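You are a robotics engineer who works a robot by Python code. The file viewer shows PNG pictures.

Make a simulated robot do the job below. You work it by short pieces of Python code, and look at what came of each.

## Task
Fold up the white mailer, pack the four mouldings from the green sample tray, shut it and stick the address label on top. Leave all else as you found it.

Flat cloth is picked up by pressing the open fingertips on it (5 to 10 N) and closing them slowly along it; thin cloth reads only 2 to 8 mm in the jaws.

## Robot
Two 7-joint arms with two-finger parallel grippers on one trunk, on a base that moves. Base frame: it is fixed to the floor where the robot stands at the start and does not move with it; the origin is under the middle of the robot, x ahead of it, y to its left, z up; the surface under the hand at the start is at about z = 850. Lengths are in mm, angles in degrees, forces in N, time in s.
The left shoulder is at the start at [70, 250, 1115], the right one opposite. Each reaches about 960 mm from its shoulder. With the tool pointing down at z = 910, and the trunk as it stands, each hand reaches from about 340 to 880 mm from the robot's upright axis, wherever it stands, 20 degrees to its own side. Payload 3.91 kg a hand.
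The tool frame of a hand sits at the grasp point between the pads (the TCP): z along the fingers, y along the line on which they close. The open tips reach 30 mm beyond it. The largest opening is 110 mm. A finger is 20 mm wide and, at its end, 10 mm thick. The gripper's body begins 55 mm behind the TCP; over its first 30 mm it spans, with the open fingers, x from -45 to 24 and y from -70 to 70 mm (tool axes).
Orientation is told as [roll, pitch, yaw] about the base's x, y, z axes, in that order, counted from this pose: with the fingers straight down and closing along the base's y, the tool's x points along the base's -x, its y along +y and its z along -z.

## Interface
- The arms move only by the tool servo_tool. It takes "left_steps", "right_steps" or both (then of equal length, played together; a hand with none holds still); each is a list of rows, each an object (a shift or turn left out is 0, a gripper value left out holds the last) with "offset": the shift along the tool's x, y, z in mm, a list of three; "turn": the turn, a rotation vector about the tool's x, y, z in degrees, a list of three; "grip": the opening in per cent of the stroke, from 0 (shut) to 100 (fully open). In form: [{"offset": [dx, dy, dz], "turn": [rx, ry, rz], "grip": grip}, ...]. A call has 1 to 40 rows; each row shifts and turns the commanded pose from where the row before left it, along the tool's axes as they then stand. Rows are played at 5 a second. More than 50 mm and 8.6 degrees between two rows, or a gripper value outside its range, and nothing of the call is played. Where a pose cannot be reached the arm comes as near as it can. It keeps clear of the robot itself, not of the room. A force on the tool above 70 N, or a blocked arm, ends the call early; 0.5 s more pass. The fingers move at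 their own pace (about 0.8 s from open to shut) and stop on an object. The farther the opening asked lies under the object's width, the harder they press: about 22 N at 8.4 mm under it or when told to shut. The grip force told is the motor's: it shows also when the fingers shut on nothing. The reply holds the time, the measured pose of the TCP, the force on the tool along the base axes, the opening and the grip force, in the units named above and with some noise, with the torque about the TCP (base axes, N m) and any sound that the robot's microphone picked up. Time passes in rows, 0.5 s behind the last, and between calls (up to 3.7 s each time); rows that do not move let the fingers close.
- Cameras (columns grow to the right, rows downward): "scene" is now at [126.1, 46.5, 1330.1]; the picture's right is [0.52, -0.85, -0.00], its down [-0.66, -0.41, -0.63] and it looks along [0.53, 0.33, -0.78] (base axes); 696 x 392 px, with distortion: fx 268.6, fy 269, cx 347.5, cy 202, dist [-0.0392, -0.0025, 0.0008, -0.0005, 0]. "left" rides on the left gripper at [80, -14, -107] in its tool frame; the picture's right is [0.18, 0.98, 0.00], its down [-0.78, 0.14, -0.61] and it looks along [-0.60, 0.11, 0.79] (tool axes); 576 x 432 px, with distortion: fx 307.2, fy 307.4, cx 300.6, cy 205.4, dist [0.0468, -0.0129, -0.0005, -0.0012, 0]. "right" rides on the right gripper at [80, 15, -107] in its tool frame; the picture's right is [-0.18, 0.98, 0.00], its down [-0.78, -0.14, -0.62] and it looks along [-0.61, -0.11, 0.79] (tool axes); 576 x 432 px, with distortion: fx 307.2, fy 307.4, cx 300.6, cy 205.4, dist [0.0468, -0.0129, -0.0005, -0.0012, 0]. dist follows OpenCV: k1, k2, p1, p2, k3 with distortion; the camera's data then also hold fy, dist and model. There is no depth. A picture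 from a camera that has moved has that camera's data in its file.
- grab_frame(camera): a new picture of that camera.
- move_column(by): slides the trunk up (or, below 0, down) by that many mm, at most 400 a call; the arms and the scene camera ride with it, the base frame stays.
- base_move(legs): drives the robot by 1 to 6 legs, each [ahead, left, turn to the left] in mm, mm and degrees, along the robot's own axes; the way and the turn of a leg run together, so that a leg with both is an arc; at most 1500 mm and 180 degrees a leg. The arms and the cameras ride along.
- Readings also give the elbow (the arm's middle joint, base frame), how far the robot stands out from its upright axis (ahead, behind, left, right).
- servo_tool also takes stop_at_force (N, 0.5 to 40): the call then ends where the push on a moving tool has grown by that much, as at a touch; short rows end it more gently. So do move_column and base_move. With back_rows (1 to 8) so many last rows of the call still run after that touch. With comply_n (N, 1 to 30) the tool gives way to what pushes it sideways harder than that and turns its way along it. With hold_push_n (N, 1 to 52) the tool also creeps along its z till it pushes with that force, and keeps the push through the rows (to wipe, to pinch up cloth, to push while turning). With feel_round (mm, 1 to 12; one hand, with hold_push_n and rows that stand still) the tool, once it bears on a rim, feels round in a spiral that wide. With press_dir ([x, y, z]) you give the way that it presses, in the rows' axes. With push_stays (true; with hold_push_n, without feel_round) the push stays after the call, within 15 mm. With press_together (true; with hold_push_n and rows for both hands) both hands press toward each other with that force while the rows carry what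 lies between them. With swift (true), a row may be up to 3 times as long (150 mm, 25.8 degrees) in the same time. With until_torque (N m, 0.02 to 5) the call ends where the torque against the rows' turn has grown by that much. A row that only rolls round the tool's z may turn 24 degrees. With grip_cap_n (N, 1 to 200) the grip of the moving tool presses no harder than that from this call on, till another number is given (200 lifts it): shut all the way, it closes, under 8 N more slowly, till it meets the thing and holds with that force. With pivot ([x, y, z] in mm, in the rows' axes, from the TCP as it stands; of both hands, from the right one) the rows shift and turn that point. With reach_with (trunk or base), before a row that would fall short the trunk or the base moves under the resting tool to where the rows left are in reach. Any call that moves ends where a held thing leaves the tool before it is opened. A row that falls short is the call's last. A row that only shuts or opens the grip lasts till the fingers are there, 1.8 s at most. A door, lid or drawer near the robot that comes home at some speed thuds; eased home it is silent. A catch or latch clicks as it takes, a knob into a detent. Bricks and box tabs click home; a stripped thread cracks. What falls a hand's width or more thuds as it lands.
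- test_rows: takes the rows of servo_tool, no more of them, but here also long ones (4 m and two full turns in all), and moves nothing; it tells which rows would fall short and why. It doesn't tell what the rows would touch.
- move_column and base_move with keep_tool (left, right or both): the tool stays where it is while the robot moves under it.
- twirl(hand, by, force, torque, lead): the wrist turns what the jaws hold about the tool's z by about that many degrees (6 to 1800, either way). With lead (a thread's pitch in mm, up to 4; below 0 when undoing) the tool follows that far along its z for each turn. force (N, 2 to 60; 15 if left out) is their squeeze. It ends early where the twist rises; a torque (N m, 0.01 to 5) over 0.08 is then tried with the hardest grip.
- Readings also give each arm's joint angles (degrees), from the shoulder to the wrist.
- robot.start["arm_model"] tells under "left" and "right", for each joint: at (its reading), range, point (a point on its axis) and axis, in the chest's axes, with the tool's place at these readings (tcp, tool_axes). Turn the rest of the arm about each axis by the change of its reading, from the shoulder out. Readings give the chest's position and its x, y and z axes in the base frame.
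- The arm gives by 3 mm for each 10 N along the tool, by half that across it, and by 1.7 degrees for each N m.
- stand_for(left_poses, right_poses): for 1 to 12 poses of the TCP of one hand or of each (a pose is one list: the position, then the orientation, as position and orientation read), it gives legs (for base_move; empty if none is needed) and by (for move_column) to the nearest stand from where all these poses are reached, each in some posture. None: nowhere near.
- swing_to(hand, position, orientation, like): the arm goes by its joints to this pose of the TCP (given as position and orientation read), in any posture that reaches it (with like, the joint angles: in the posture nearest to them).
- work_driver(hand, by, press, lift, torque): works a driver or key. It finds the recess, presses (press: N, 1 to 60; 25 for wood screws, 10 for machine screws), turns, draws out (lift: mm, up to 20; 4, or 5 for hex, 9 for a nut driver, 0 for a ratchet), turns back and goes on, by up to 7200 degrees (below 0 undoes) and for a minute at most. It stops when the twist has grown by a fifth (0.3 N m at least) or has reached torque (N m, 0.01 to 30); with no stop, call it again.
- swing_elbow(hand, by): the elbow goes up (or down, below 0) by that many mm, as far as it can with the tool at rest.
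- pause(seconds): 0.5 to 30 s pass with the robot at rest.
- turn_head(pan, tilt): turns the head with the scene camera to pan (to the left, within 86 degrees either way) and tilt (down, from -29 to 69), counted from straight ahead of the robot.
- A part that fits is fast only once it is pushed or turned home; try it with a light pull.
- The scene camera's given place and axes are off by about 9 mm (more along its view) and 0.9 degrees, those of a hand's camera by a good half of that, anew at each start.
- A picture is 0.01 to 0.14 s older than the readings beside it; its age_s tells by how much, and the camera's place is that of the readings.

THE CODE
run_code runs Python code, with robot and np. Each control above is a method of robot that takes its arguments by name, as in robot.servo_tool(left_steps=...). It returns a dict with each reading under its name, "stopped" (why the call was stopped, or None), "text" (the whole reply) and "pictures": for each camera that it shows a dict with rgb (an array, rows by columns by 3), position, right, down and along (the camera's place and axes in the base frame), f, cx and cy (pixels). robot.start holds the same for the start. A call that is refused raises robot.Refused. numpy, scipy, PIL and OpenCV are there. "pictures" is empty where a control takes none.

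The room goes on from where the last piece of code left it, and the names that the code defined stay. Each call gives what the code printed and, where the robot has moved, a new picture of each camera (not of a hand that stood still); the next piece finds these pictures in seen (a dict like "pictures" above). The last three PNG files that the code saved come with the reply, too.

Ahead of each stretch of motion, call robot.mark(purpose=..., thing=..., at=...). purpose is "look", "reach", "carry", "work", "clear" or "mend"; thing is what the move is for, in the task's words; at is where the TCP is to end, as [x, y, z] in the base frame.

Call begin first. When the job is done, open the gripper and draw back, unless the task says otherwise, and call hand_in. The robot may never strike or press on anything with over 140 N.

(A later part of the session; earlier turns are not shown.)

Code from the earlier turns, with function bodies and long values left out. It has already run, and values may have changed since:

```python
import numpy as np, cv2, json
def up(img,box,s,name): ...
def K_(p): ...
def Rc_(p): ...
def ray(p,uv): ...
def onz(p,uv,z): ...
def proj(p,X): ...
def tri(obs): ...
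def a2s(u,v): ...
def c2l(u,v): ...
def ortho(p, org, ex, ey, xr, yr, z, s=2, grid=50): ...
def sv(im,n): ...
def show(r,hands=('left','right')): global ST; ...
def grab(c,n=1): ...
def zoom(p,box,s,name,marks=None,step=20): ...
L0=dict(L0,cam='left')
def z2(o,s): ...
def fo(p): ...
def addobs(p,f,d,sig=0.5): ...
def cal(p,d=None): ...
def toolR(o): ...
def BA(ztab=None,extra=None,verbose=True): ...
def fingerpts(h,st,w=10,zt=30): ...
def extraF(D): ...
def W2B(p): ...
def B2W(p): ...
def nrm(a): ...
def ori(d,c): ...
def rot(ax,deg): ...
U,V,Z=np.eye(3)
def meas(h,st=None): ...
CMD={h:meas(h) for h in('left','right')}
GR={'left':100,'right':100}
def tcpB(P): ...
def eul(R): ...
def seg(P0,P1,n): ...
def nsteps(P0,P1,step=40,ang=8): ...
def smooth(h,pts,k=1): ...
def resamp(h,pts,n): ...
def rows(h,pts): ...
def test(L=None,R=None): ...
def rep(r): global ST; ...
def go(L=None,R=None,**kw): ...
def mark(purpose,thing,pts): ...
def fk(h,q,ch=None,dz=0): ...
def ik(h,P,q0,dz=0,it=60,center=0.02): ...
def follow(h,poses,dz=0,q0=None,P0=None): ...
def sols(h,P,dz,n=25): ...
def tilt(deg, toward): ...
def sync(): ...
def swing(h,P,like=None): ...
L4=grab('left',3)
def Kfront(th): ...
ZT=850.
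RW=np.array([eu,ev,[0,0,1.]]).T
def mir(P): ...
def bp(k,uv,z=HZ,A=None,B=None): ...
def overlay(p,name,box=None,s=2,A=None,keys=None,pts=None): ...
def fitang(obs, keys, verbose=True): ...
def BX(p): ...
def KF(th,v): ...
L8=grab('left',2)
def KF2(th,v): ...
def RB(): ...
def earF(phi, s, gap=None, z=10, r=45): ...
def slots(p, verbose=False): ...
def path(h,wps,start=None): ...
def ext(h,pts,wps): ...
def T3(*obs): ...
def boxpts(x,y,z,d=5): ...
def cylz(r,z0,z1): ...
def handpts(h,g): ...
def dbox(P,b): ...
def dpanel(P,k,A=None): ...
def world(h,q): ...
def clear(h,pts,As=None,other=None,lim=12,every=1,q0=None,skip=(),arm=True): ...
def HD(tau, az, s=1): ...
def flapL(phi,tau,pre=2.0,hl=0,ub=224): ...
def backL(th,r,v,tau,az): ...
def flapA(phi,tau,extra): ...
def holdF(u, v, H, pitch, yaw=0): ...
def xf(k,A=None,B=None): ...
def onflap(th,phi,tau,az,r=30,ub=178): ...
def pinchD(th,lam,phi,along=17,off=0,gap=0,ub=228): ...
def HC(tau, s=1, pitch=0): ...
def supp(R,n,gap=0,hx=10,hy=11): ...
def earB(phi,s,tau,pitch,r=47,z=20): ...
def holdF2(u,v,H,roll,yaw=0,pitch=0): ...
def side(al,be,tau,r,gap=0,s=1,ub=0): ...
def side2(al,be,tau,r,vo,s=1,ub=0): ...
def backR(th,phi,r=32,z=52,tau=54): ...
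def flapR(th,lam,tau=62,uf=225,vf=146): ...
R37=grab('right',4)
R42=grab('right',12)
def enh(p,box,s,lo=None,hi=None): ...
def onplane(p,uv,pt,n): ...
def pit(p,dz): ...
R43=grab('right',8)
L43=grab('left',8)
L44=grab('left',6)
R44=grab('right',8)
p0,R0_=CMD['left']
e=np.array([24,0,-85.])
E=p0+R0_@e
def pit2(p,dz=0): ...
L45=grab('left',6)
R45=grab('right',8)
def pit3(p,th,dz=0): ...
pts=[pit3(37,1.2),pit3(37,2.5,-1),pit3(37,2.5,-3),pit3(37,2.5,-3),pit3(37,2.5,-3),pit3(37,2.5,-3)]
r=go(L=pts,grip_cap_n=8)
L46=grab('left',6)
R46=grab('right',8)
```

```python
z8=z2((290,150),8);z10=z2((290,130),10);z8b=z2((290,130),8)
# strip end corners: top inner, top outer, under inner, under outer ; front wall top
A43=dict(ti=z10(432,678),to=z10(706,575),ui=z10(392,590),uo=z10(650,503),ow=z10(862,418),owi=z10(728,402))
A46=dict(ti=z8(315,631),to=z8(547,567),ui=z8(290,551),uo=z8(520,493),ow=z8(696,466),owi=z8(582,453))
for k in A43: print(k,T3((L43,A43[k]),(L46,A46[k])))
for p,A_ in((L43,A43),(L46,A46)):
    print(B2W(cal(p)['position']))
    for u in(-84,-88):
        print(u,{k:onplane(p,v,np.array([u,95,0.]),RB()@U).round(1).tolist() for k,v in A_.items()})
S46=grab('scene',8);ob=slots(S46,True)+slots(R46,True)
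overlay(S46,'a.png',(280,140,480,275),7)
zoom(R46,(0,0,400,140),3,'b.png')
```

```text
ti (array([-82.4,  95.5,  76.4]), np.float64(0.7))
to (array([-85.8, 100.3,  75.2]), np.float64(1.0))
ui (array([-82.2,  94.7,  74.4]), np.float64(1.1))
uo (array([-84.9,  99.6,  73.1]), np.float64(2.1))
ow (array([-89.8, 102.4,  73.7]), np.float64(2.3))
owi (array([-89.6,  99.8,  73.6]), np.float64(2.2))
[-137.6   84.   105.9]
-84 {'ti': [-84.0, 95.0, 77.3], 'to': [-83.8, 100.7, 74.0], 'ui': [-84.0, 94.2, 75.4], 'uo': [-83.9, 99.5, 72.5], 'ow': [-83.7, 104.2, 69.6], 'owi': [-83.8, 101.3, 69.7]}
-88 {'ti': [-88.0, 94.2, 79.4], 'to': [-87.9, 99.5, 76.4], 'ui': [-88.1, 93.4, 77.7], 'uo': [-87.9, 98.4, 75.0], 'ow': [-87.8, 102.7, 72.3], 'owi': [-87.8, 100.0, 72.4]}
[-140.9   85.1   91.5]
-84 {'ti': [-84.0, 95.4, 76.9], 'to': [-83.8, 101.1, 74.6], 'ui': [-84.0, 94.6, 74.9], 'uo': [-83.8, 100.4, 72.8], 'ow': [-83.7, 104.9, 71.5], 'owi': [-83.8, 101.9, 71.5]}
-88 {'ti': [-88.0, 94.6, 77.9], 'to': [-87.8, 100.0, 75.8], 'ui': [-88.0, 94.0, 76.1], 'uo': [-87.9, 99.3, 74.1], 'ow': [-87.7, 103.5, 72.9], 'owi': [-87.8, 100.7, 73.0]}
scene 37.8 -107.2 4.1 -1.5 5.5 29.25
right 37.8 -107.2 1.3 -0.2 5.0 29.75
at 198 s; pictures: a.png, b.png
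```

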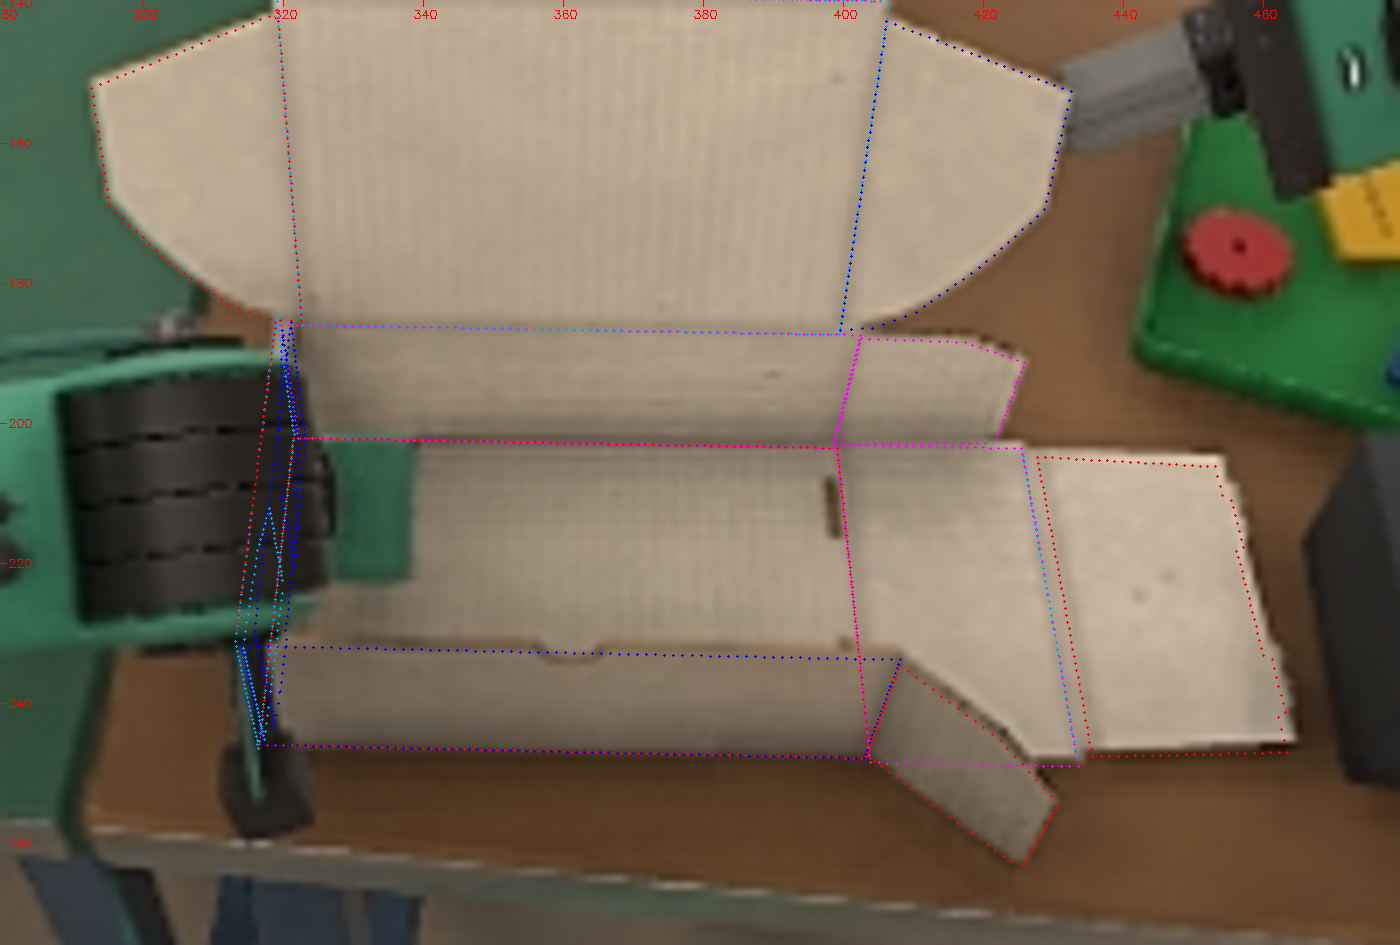

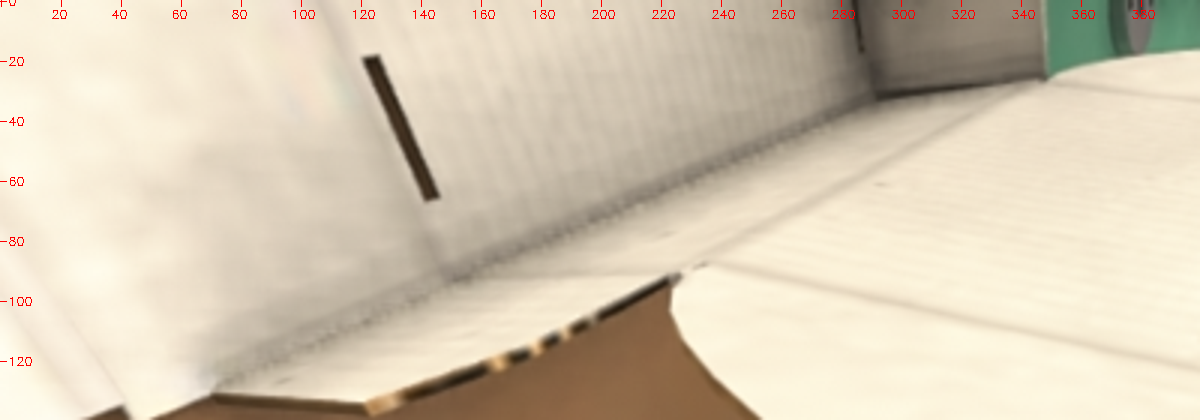

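```python
pics={k:v for k,v in globals().items() if isinstance(v,dict) and 'rgb' in v and 'cam' in v}
print({k:B2W(cal(v)['position']).round().astype(int).tolist() for k,v in pics.items() if v['cam']!='scene'})
R,t=xf('base');org=W2B(t);ex=RW@R[:,0];ey=RW@R[:,1]
def en2(im,lo=1,hi=99.5):
    im=im.astype('f4');a,b=np.percentile(im[im.sum(2)>0],[lo,hi]);return np.clip((im-a)/(b-a)*255,0,255).astype('u1')
sv(en2(ortho(cal(R46),org,ex,ey,(10,85),(-215,-90),ZT+2.6,s=10,grid=10),30),'a.png')
print(ZT)
```

```text
{'c': [-95, 82, 156], 'p': [-141, 85, 92], 'L0': [17, 158, 382], 'R0': [-105, -370, 415], 'R2': [-60, 11, 416], 'L2': [-205, 532, 382], 'R3': [6, -127, 204], 'L3': [-206, 531, 532], 'L4': [-253, 189, 167], 'R5': [6, -127, 139], 'L5': [-241, 170, 79], 'L6': [-146, 170, 155], 'L7': [-214, 236, 146], 'R7': [7, -126, 139], 'L8': [-195, 234, 156], 'L9': [-116, 162, 125], 'L10': [-197, 163, 153], 'L11': [-69, 160, 150], 'R11': [8, -126, 140], 'L12': [28, 280, 197], 'L13': [224, 257, 148], 'R13': [-118, -20, 139], 'L14': [225, 247, 141], 'L15': [227, 288, 104], 'L16': [225, 241, 151], 'R17': [-118, -20, 139], 'R18': [-83, -114, 225], 'L19': [180, 285, 143], 'L20': [156, 263, 101], 'R20': [-105, -137, 143], 'L21': [155, 264, 102], 'R21': [-103, -134, 139], 'L22': [151, 247, 160], 'R22': [-103, -135, 138], 'L23': [151, 230, 160], 'L24': [59, 219, 118], 'L25': [0, 252, 59], 'R25': [-103, -134, 138], 'L26': [1, 252, 59], 'R26': [-103, -134, 138], 'L27': [-3, 253, 46], 'L28': [21, 321, 139], 'L29': [-74, 116, 129], 'L30': [-75, 353, 131], 'L31': [-76, 352, 132], 'L32': [-98, 295, 129], 'R32': [-99, -137, 139], 'L33': [-97, 146, 212], 'R33': [-99, -137, 139], 'L34': [-99, 122, 205], 'L35': [-95, 116, 208], 'L36': [-94, 125, 213], 'R36': [-9, -281, 225], 'R37': [-9, -281, 225], 'L37':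 [-94, 125, 213], 'L38': [-97, 80, 165], 'L39': [-96, 82, 162], 'R39': [-10, -280, 226], 'L40': [-96, 83, 163], 'R40': [-10, -280, 226], 'L41': [-95, 82, 156], 'R41': [-10, -281, 226], 'R42': [-10, -281, 226], 'L42': [-95, 82, 156], 'L43': [-138, 84, 106], 'R43': [-10, -282, 227], 'L44': [-138, 84, 105], 'R44': [-12, -281, 226], 'L45': [-142, 84, 94], 'R45': [-12, -283, 228], 'L46': [-141, 85, 92], 'R46': [-12, -281, 225]}
850.0
at 198 s; pictures: a.png
```

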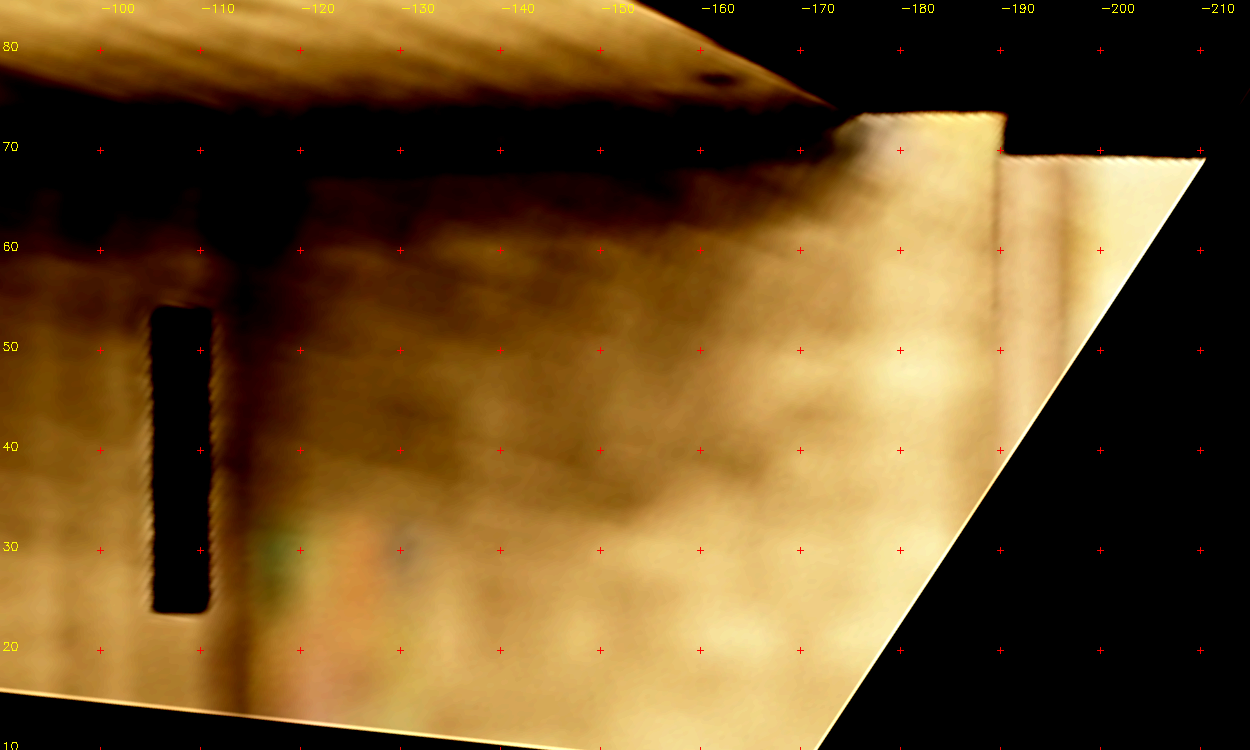

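```python
org=W2B([0,0,0.]);ex=RW@U;ey=RW@V
sv(en2(ortho(cal(L4),org,ex,ey,(-110,30),(90,290),ZT+2.6,s=6,grid=10),20),'a.png')
sv(en2(ortho(cal(L8),org,ex,ey,(-110,30),(90,290),ZT+2.6,s=6,grid=10),20),'b.png')
sv(en2(ortho(cal(L0),org,ex,ey,(-110,30),(90,290),ZT+2.6,s=6,grid=10),20),'c.png')
```

```text
at 198 s; pictures: a.png, b.png, c.png
```

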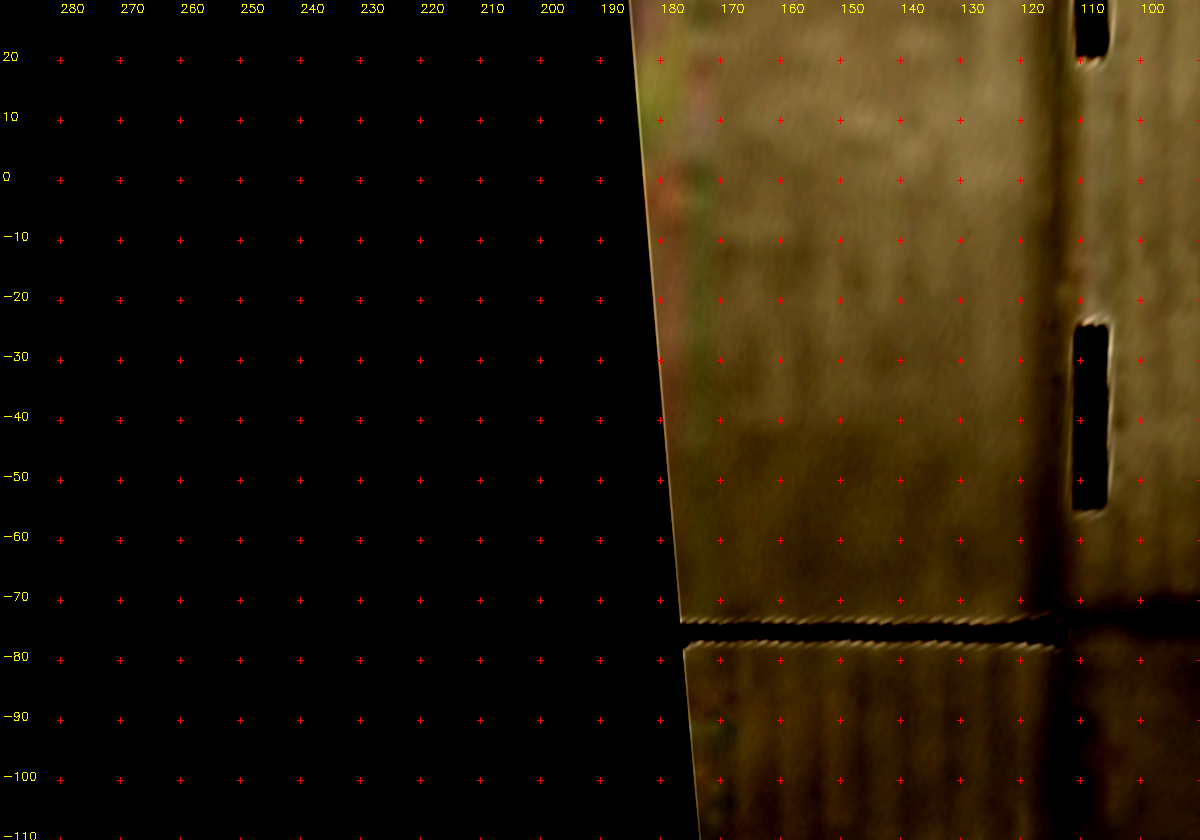

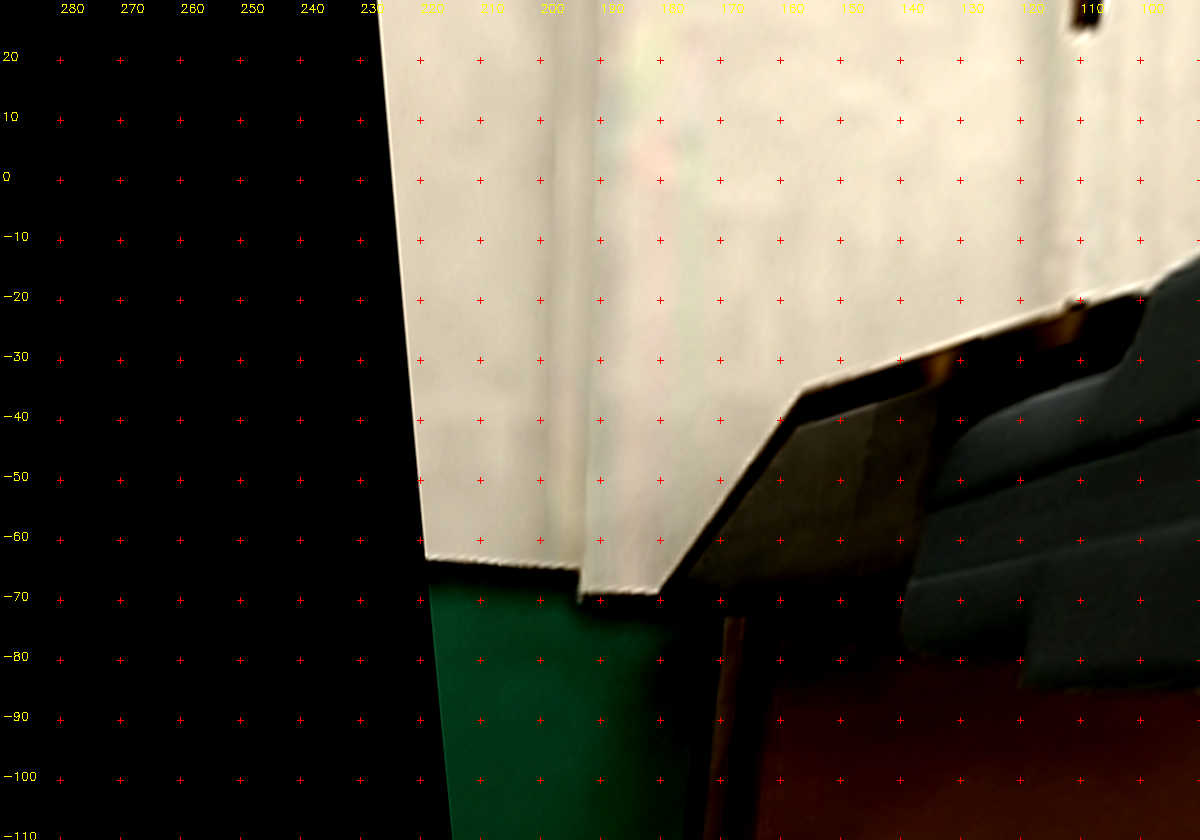

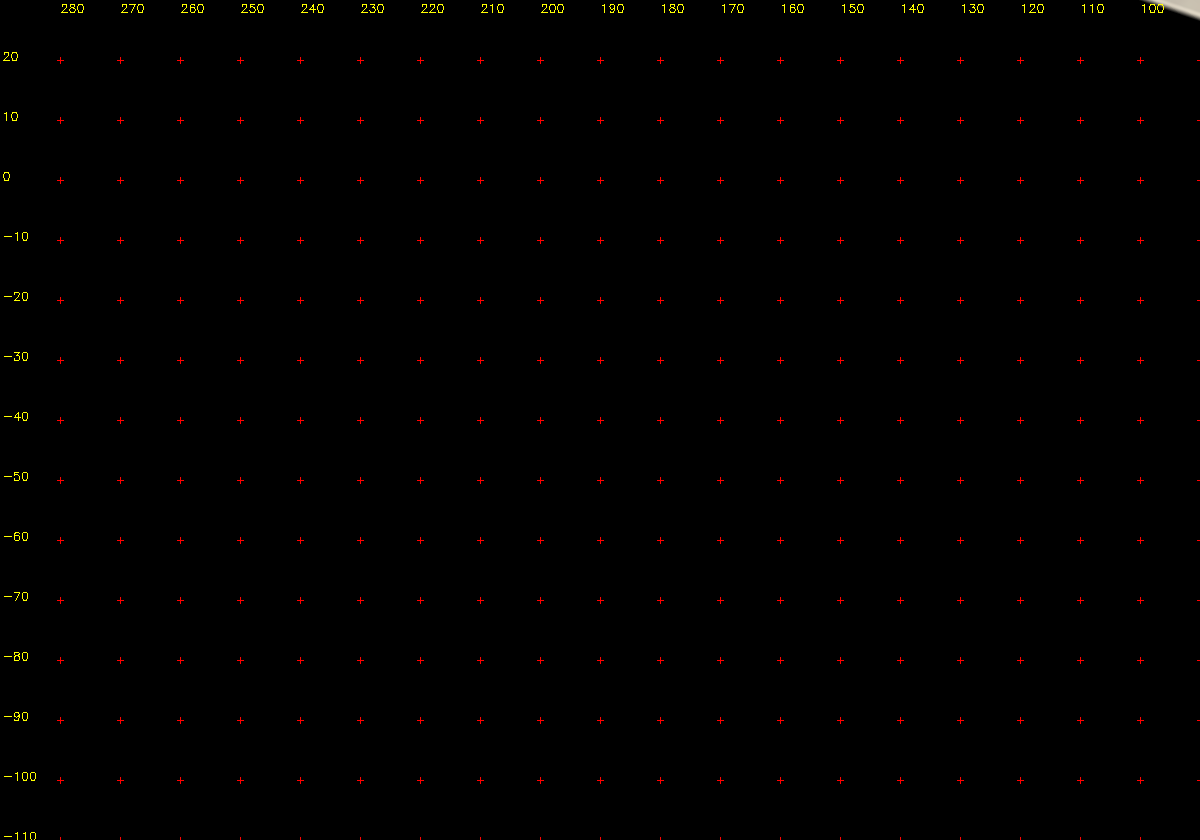

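```python
overlay(R46,'a.png',(0,0,576,200),2)
sv(enh(R46,(280,0,370,50),14,30,200),'b.png')
zoom(S46,(310,175,335,205),24,'c.png',step=10)
```

```text
at 198 s; pictures: a.png, b.png, c.png
```

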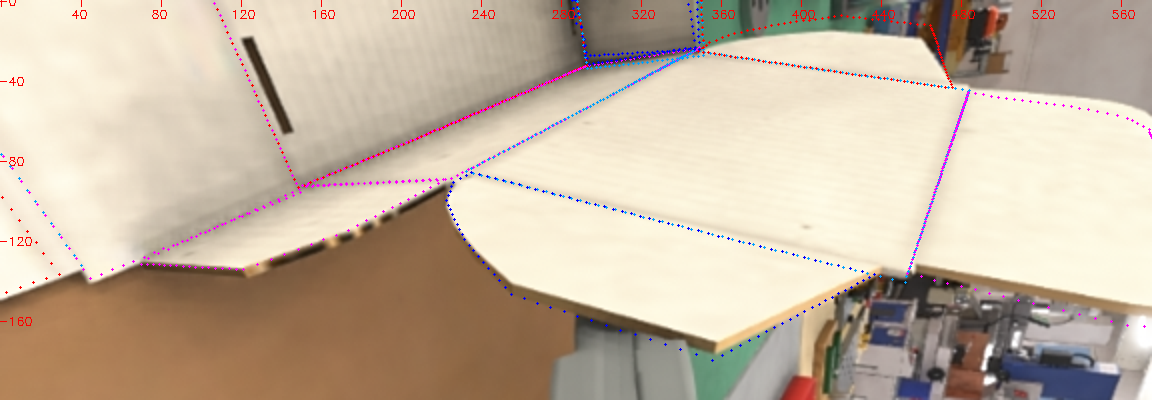

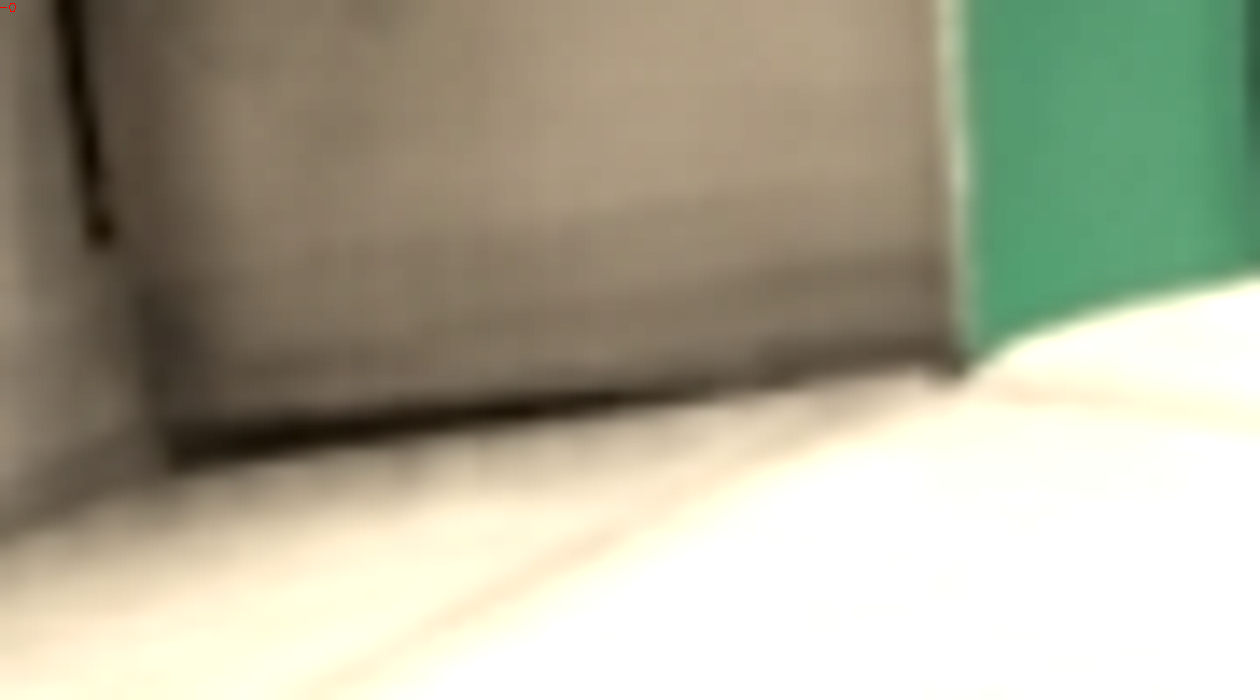

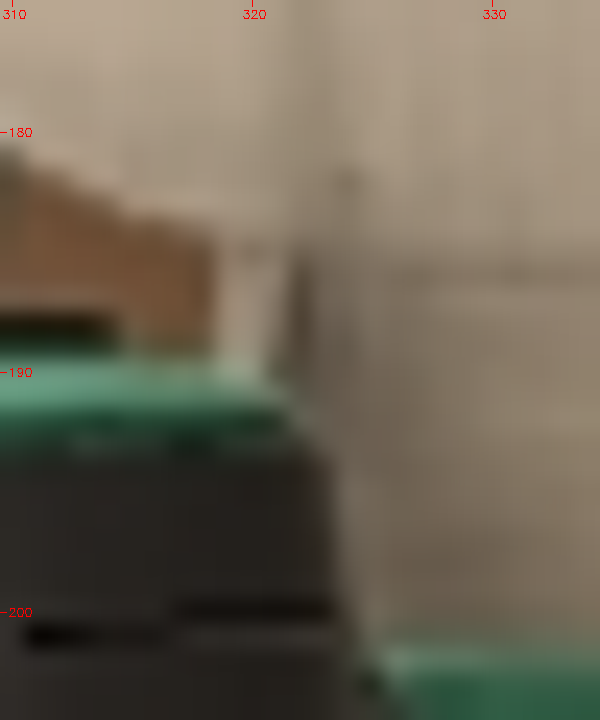

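```python
L=[pit3(36,1.5,5),pit3(35,0.5,12),pit3(34,0,17)];L=[(p[0],p[1],0) for p in L]
L+=[(L[-1][0],L[-1][1],14/1.1)]*3
pr,Rr=CMD['right']
Rp=[(pr+[0,-1,0],Rr,0),(pr+[0,-2,0],Rr,0),(pr+[2,-3,0],Rr,0),(pr+[5,-3,0],Rr,0),(pr+[7,-3,0],Rr,0),(pr+[7,-3,0],Rr,0)]
mark('mend','back wall caught under the left side wall',L)
r=go(L=L,R=Rp,grip_cap_n=200)
L47=grab('left',6);R47=grab('right',8);S47=grab('scene',6)
sv(enh(L47,(290,130,400,250),7,20,170),'a.png')
sv(enh(R47,(280,0,370,50),12,30,200),'b.png')
overlay(R47,'c.png',(0,0,576,200),2)
```

```text
t 199.9 stopped: None
  left tip [ 3.3 94.2 22.4] err [ 1.7 -1.9  2.5] 0.3deg F [1.7 0.1 5.9] gap 14.2 gf 0.4 q [ 56  34 -85 115  25 -82  81]
  right tip [  73.9 -165.4  156.2] err [-0.3 -2.2  1.5] 0.4deg F [ 0.7 -1.   1.5] gap 0.1 gf 15.0 q [ 50  45 -51  85 119 -68  19]
  > left joints allow a turn about the tool's z of: [300.0, -160.0]
  > right joints allow a turn about the tool's z of: [180.0, -190.0]
at 200 s; pictures: scene, right, left, a.png, b.png, c.png
```

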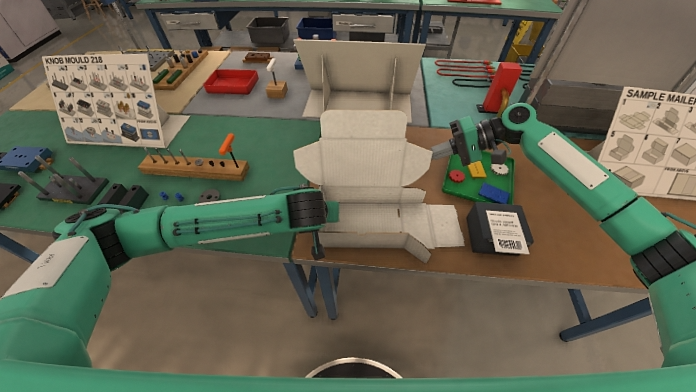

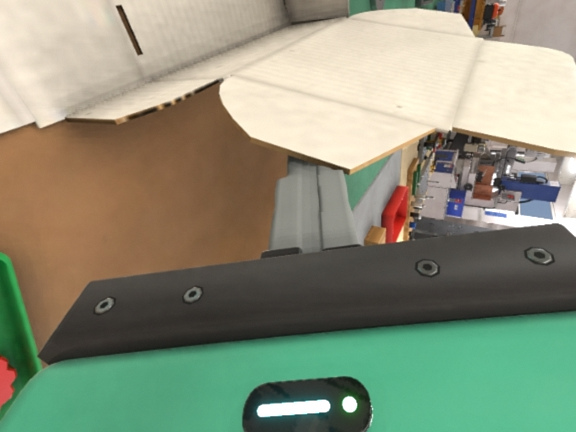

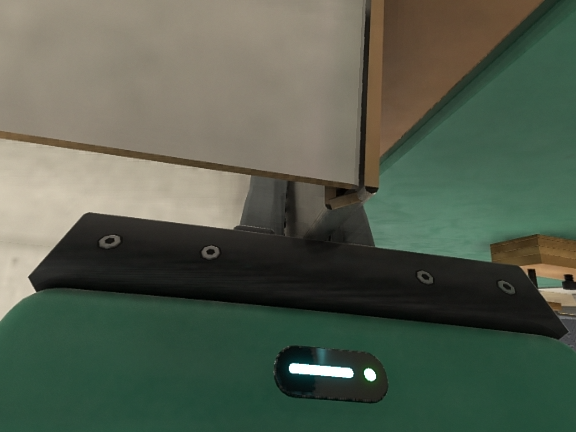

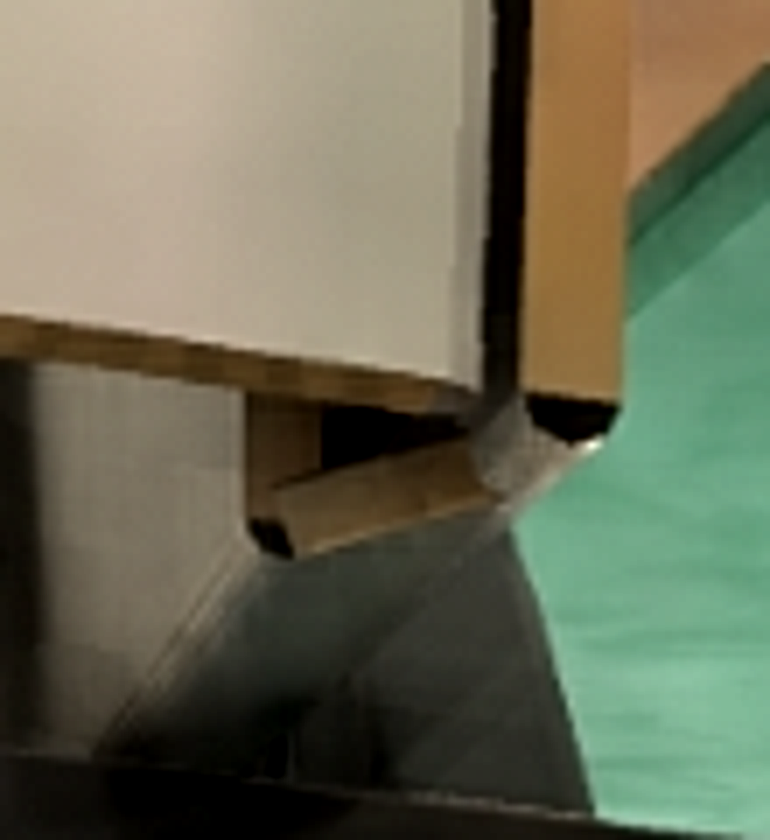

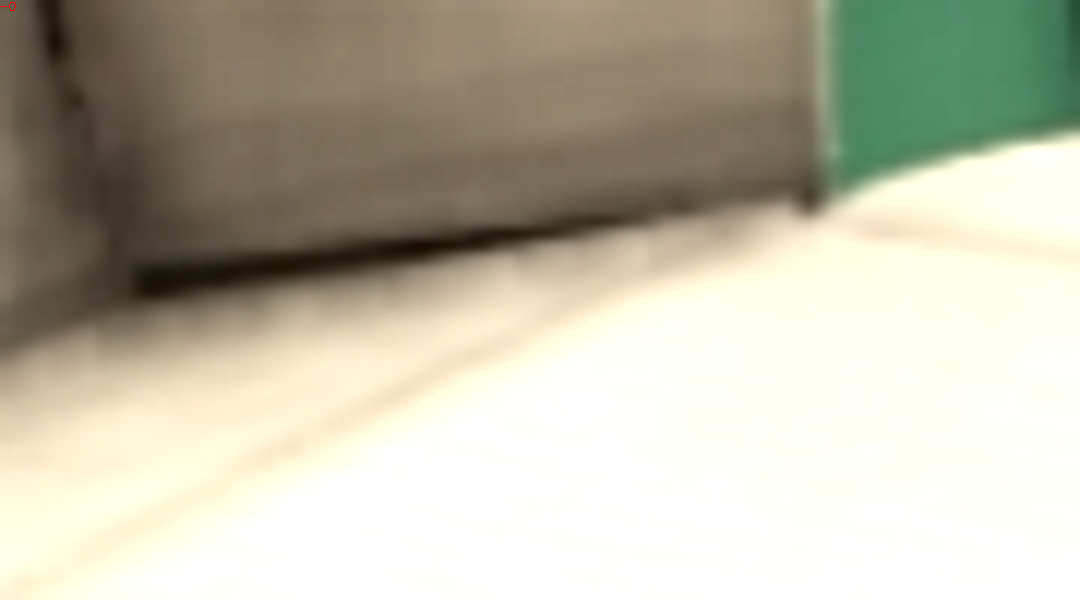

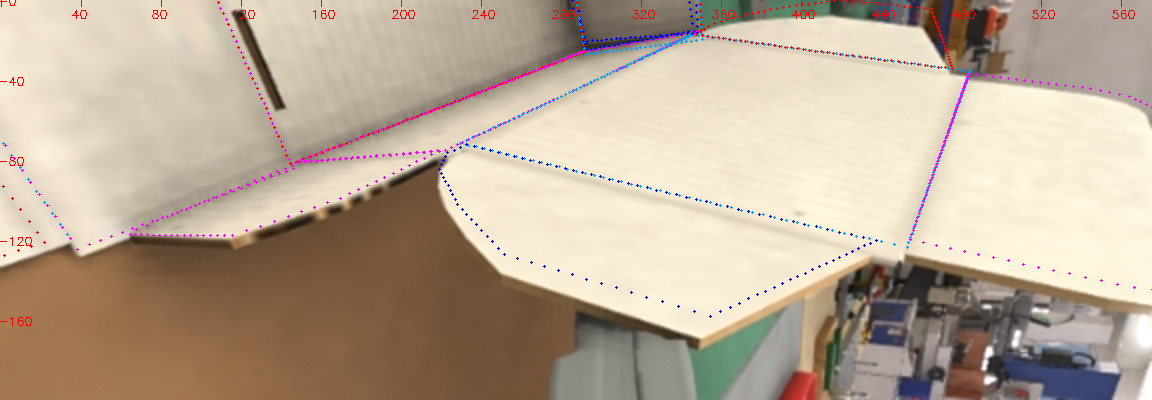

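```python
pl,Rl=CMD['left'];pr,Rr=CMD['right']
L=[(pl+[0,0,3],Rl,GR['left']),(pl+[0,0,6],Rl,GR['left']),(pl+[0,0,6],Rl,GR['left'])]
Rp=[(pr+[1,0,0],Rr,0),(pr+[3,0,0],Rr,0),(pr+[4,0,0],Rr,0)]
mark('mend','back wall caught under the left side wall',L)
r=go(L=L,R=Rp)
L48=grab('left',6);R48=grab('right',8);S48=grab('scene',6)
sv(enh(L48,(290,120,400,240),7,20,170),'a.png')
sv(enh(R48,(280,0,370,50),12,30,200),'b.png')
overlay(R48,'c.png',(0,0,576,200),2)
```

```text
t 201.3 stopped: None
  left tip [ 1.6 96.  26.1] err [-0.  -0.   0.2] 0.1deg F [-1.   0.7 -1.2] gap 15.0 gf 1.3 q [ 56  34 -85 116  25 -83  82]
  right tip [  77.8 -164.2  156.1] err [-0.4 -0.9  1.4] 0.4deg F [-0.8  0.1  0.6] gap 0.1 gf 15.1 q [ 50  45 -51  84 119 -68  18]
  > left joints allow a turn about the tool's z of: [300.0, -160.0]
  > right joints allow a turn about the tool's z of: [180.0, -190.0]
at 201 s; pictures: scene, right, left, a.png, b.png, c.png
```

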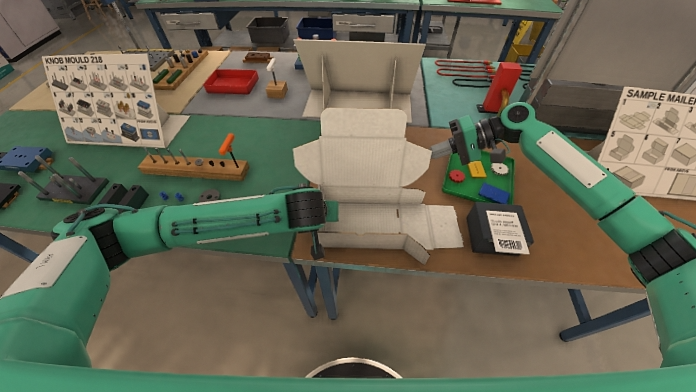

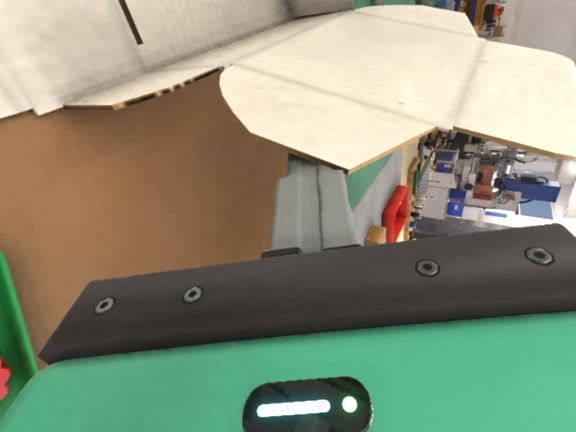

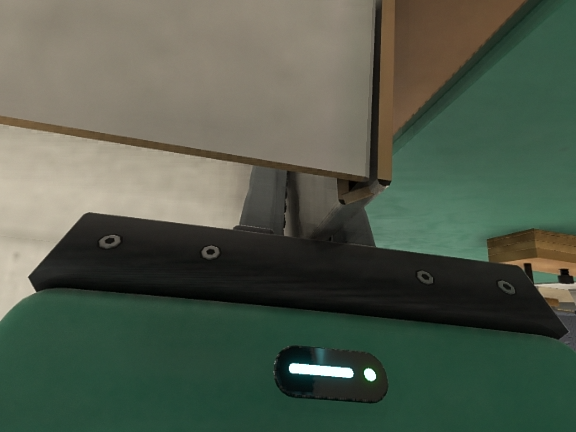

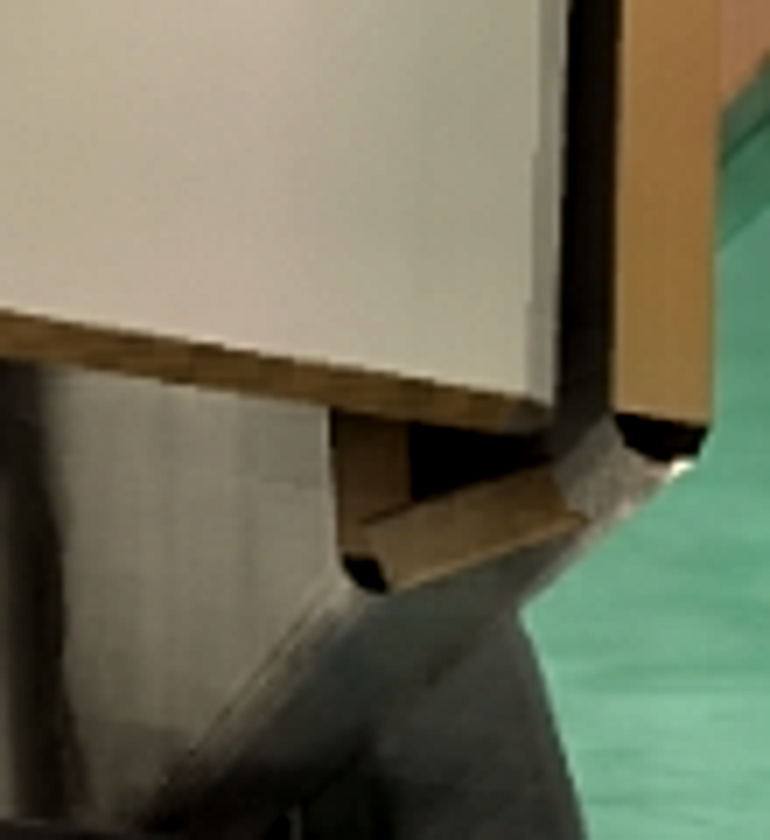

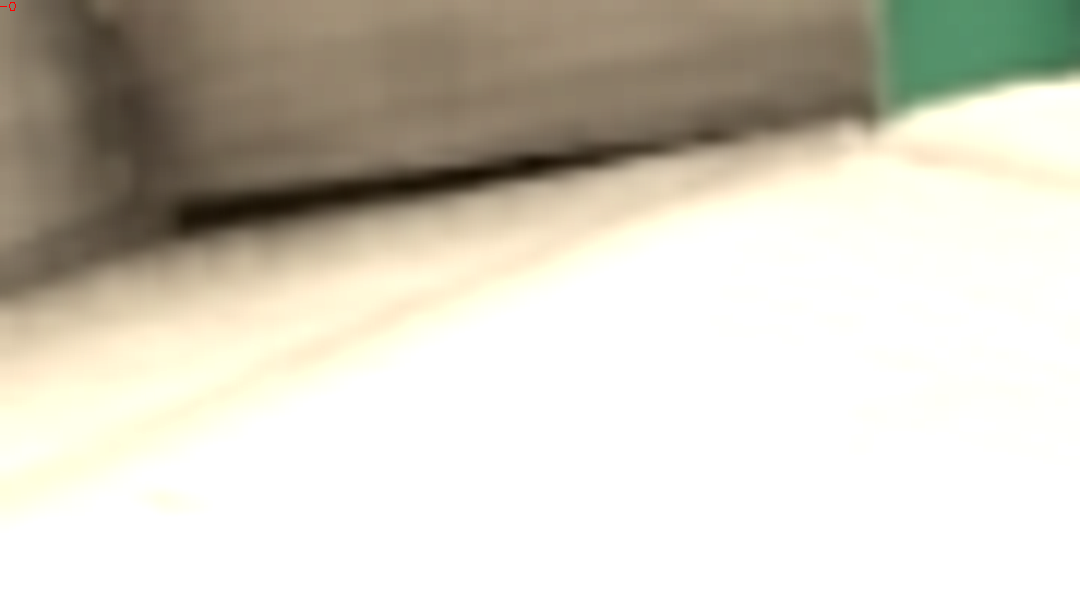

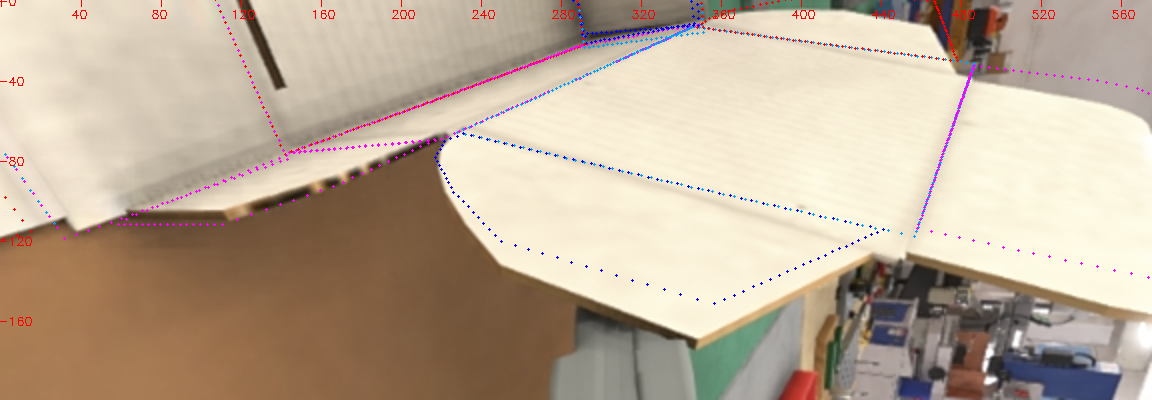

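```python
pl,Rl=CMD['left'];pr,Rr=CMD['right']
Rp=[(pr+[4,-5,0],Rr,0),(pr+[8,-14,-2],Rr,0),(pr+[8,-26,-6],Rr,0),(pr+[0,-36,-14],Rr,0),(pr+[-8,-40,-24],Rr,0)]
L=[(pl+[0,0,-k],Rl,GR['left']) for k in (0.5,1,1.5,2,2.5)]
clear('right',Rp[2:],skip=('dR',))
mark('clear','right dust flap of the mailer',Rp)
r=go(L=L,R=Rp)
L49=grab('left',6);R49=grab('right',8);S49=grab('scene',6)
sv(enh(R49,(280,0,390,60),11,30,200),'b.png')
overlay(R49,'c.png',(0,0,576,220),2)
```

```text
0 [  86. -189.  149.] q[ 51  44 -50  80 120 -71  15] m44 e0 
1 [  78. -199.  141.] q[ 49  46 -49  80 120 -71  14] m44 e0 
2 [  70. -203.  131.] q[ 47  46 -49  81 120 -71  13] m44 e0 
t 203.2 stopped: None
  left tip [ 1.9 96.2 24.7] err [0.3 0.1 1.4] 0.2deg F [0.1 0.3 0. ] gap 14.9 gf 1.1 q [ 56  34 -85 115  25 -83  81]
  right tip [  70.5 -203.5  129.4] err [ 0.3 -0.3 -1.3] 0.4deg F [-0.   0.6  0.3] gap 0.1 gf 15.1 q [ 47  47 -49  82 121 -70  13]
  > left joints allow a turn about the tool's z of: [300.0, -160.0]
  > right joints allow a turn about the tool's z of: [170.0, -190.0]
at 203 s; pictures: scene, right, b.png, c.png
```

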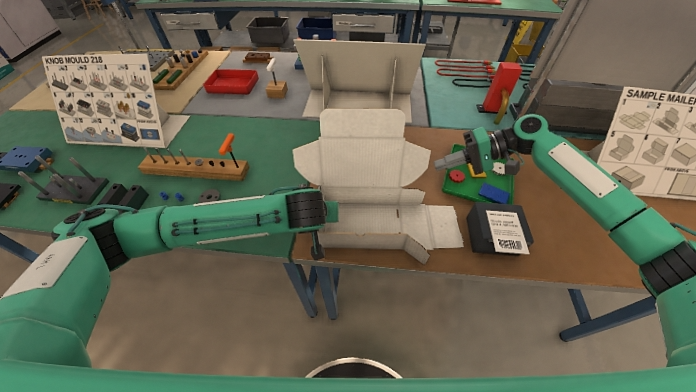

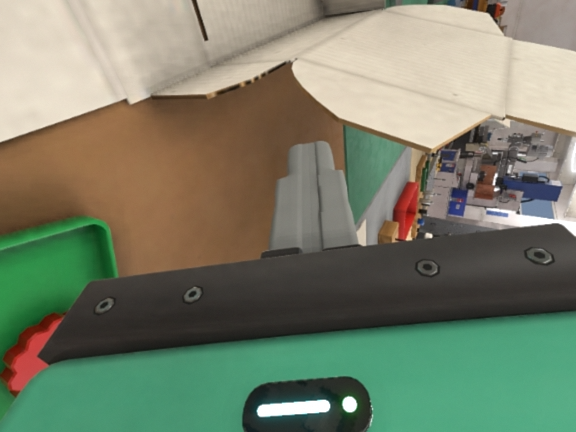

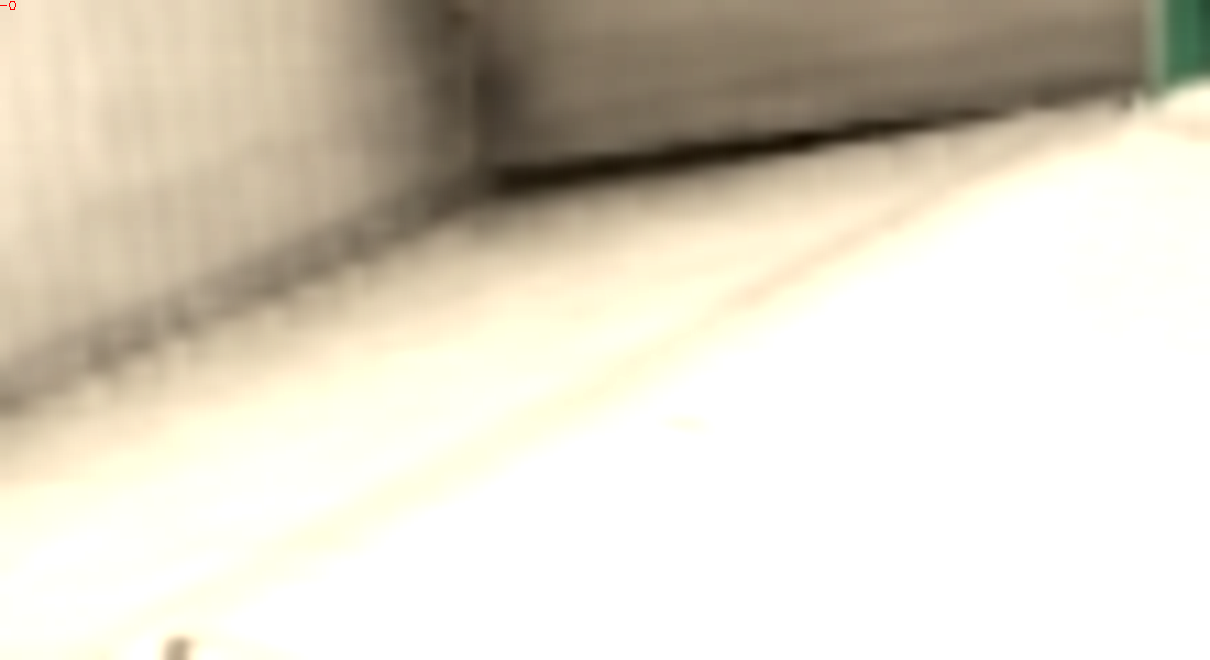

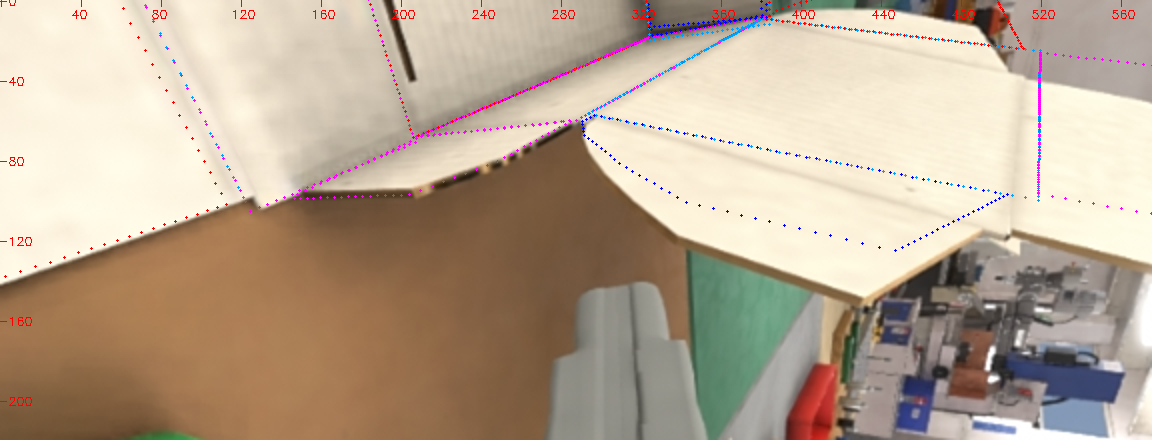

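```python
def wedge(p,x0,y0,x1,y1):
    g=(p['rgb'].astype('f4').mean(2)/255)**2.2;out=[]
    for f in np.linspace(0.05,0.95,10):
        x=x0+(x1-x0)*f;y=y0+(y1-y0)*f
        ys=np.arange(-4,4.01,0.25);prof=np.mean([cv2.remap(g,np.full((len(ys),1),x+d,'f4'),(y+ys+d*(y1-y0)/(x1-x0)).astype('f4')[:,None],cv2.INTER_LINEAR)[:,0] for d in(-2,-1,0,1,2)],0)
        ref=np.where(ys<0,prof[:4].mean(),prof[:4].mean());out.append(np.clip(1-prof/ref,0,1).sum()*.25)
    return np.round(out,2)
print(wedge(R42,290.5,26.3,348,20.5));print(wedge(R46,291.5,32,348,26));print(wedge(R47,290.5,23.2,348,16));print(wedge(R48,294,18,352,9.6));print(wedge(R49,324,16.3,385,8.5))
R49=grab('right',16)
sv(np.vstack([enh(R46,(330,16,360,34),30,40,230),enh(R49,(367,0,397,18),30,40,230)]),'a.png')
```

```text
[2.5 2.7 2.3 2.2 2.2 1.9 1.6 1.  0.6 0.4]
[1.8 2.2 2.1 1.9 1.9 1.6 1.1 0.7 0.5 0.5]
[1.9 2.1 2.1 2.2 1.9 1.4 1.3 0.9 0.4 0.4]
[2.3 2.4 2.2 2.2 1.9 1.6 1.  0.8 0.5 0.3]
[1.6 2.1 2.2 2.2 1.8 1.4 1.1 0.6 0.5 0.3]
at 203 s; pictures: a.png
```

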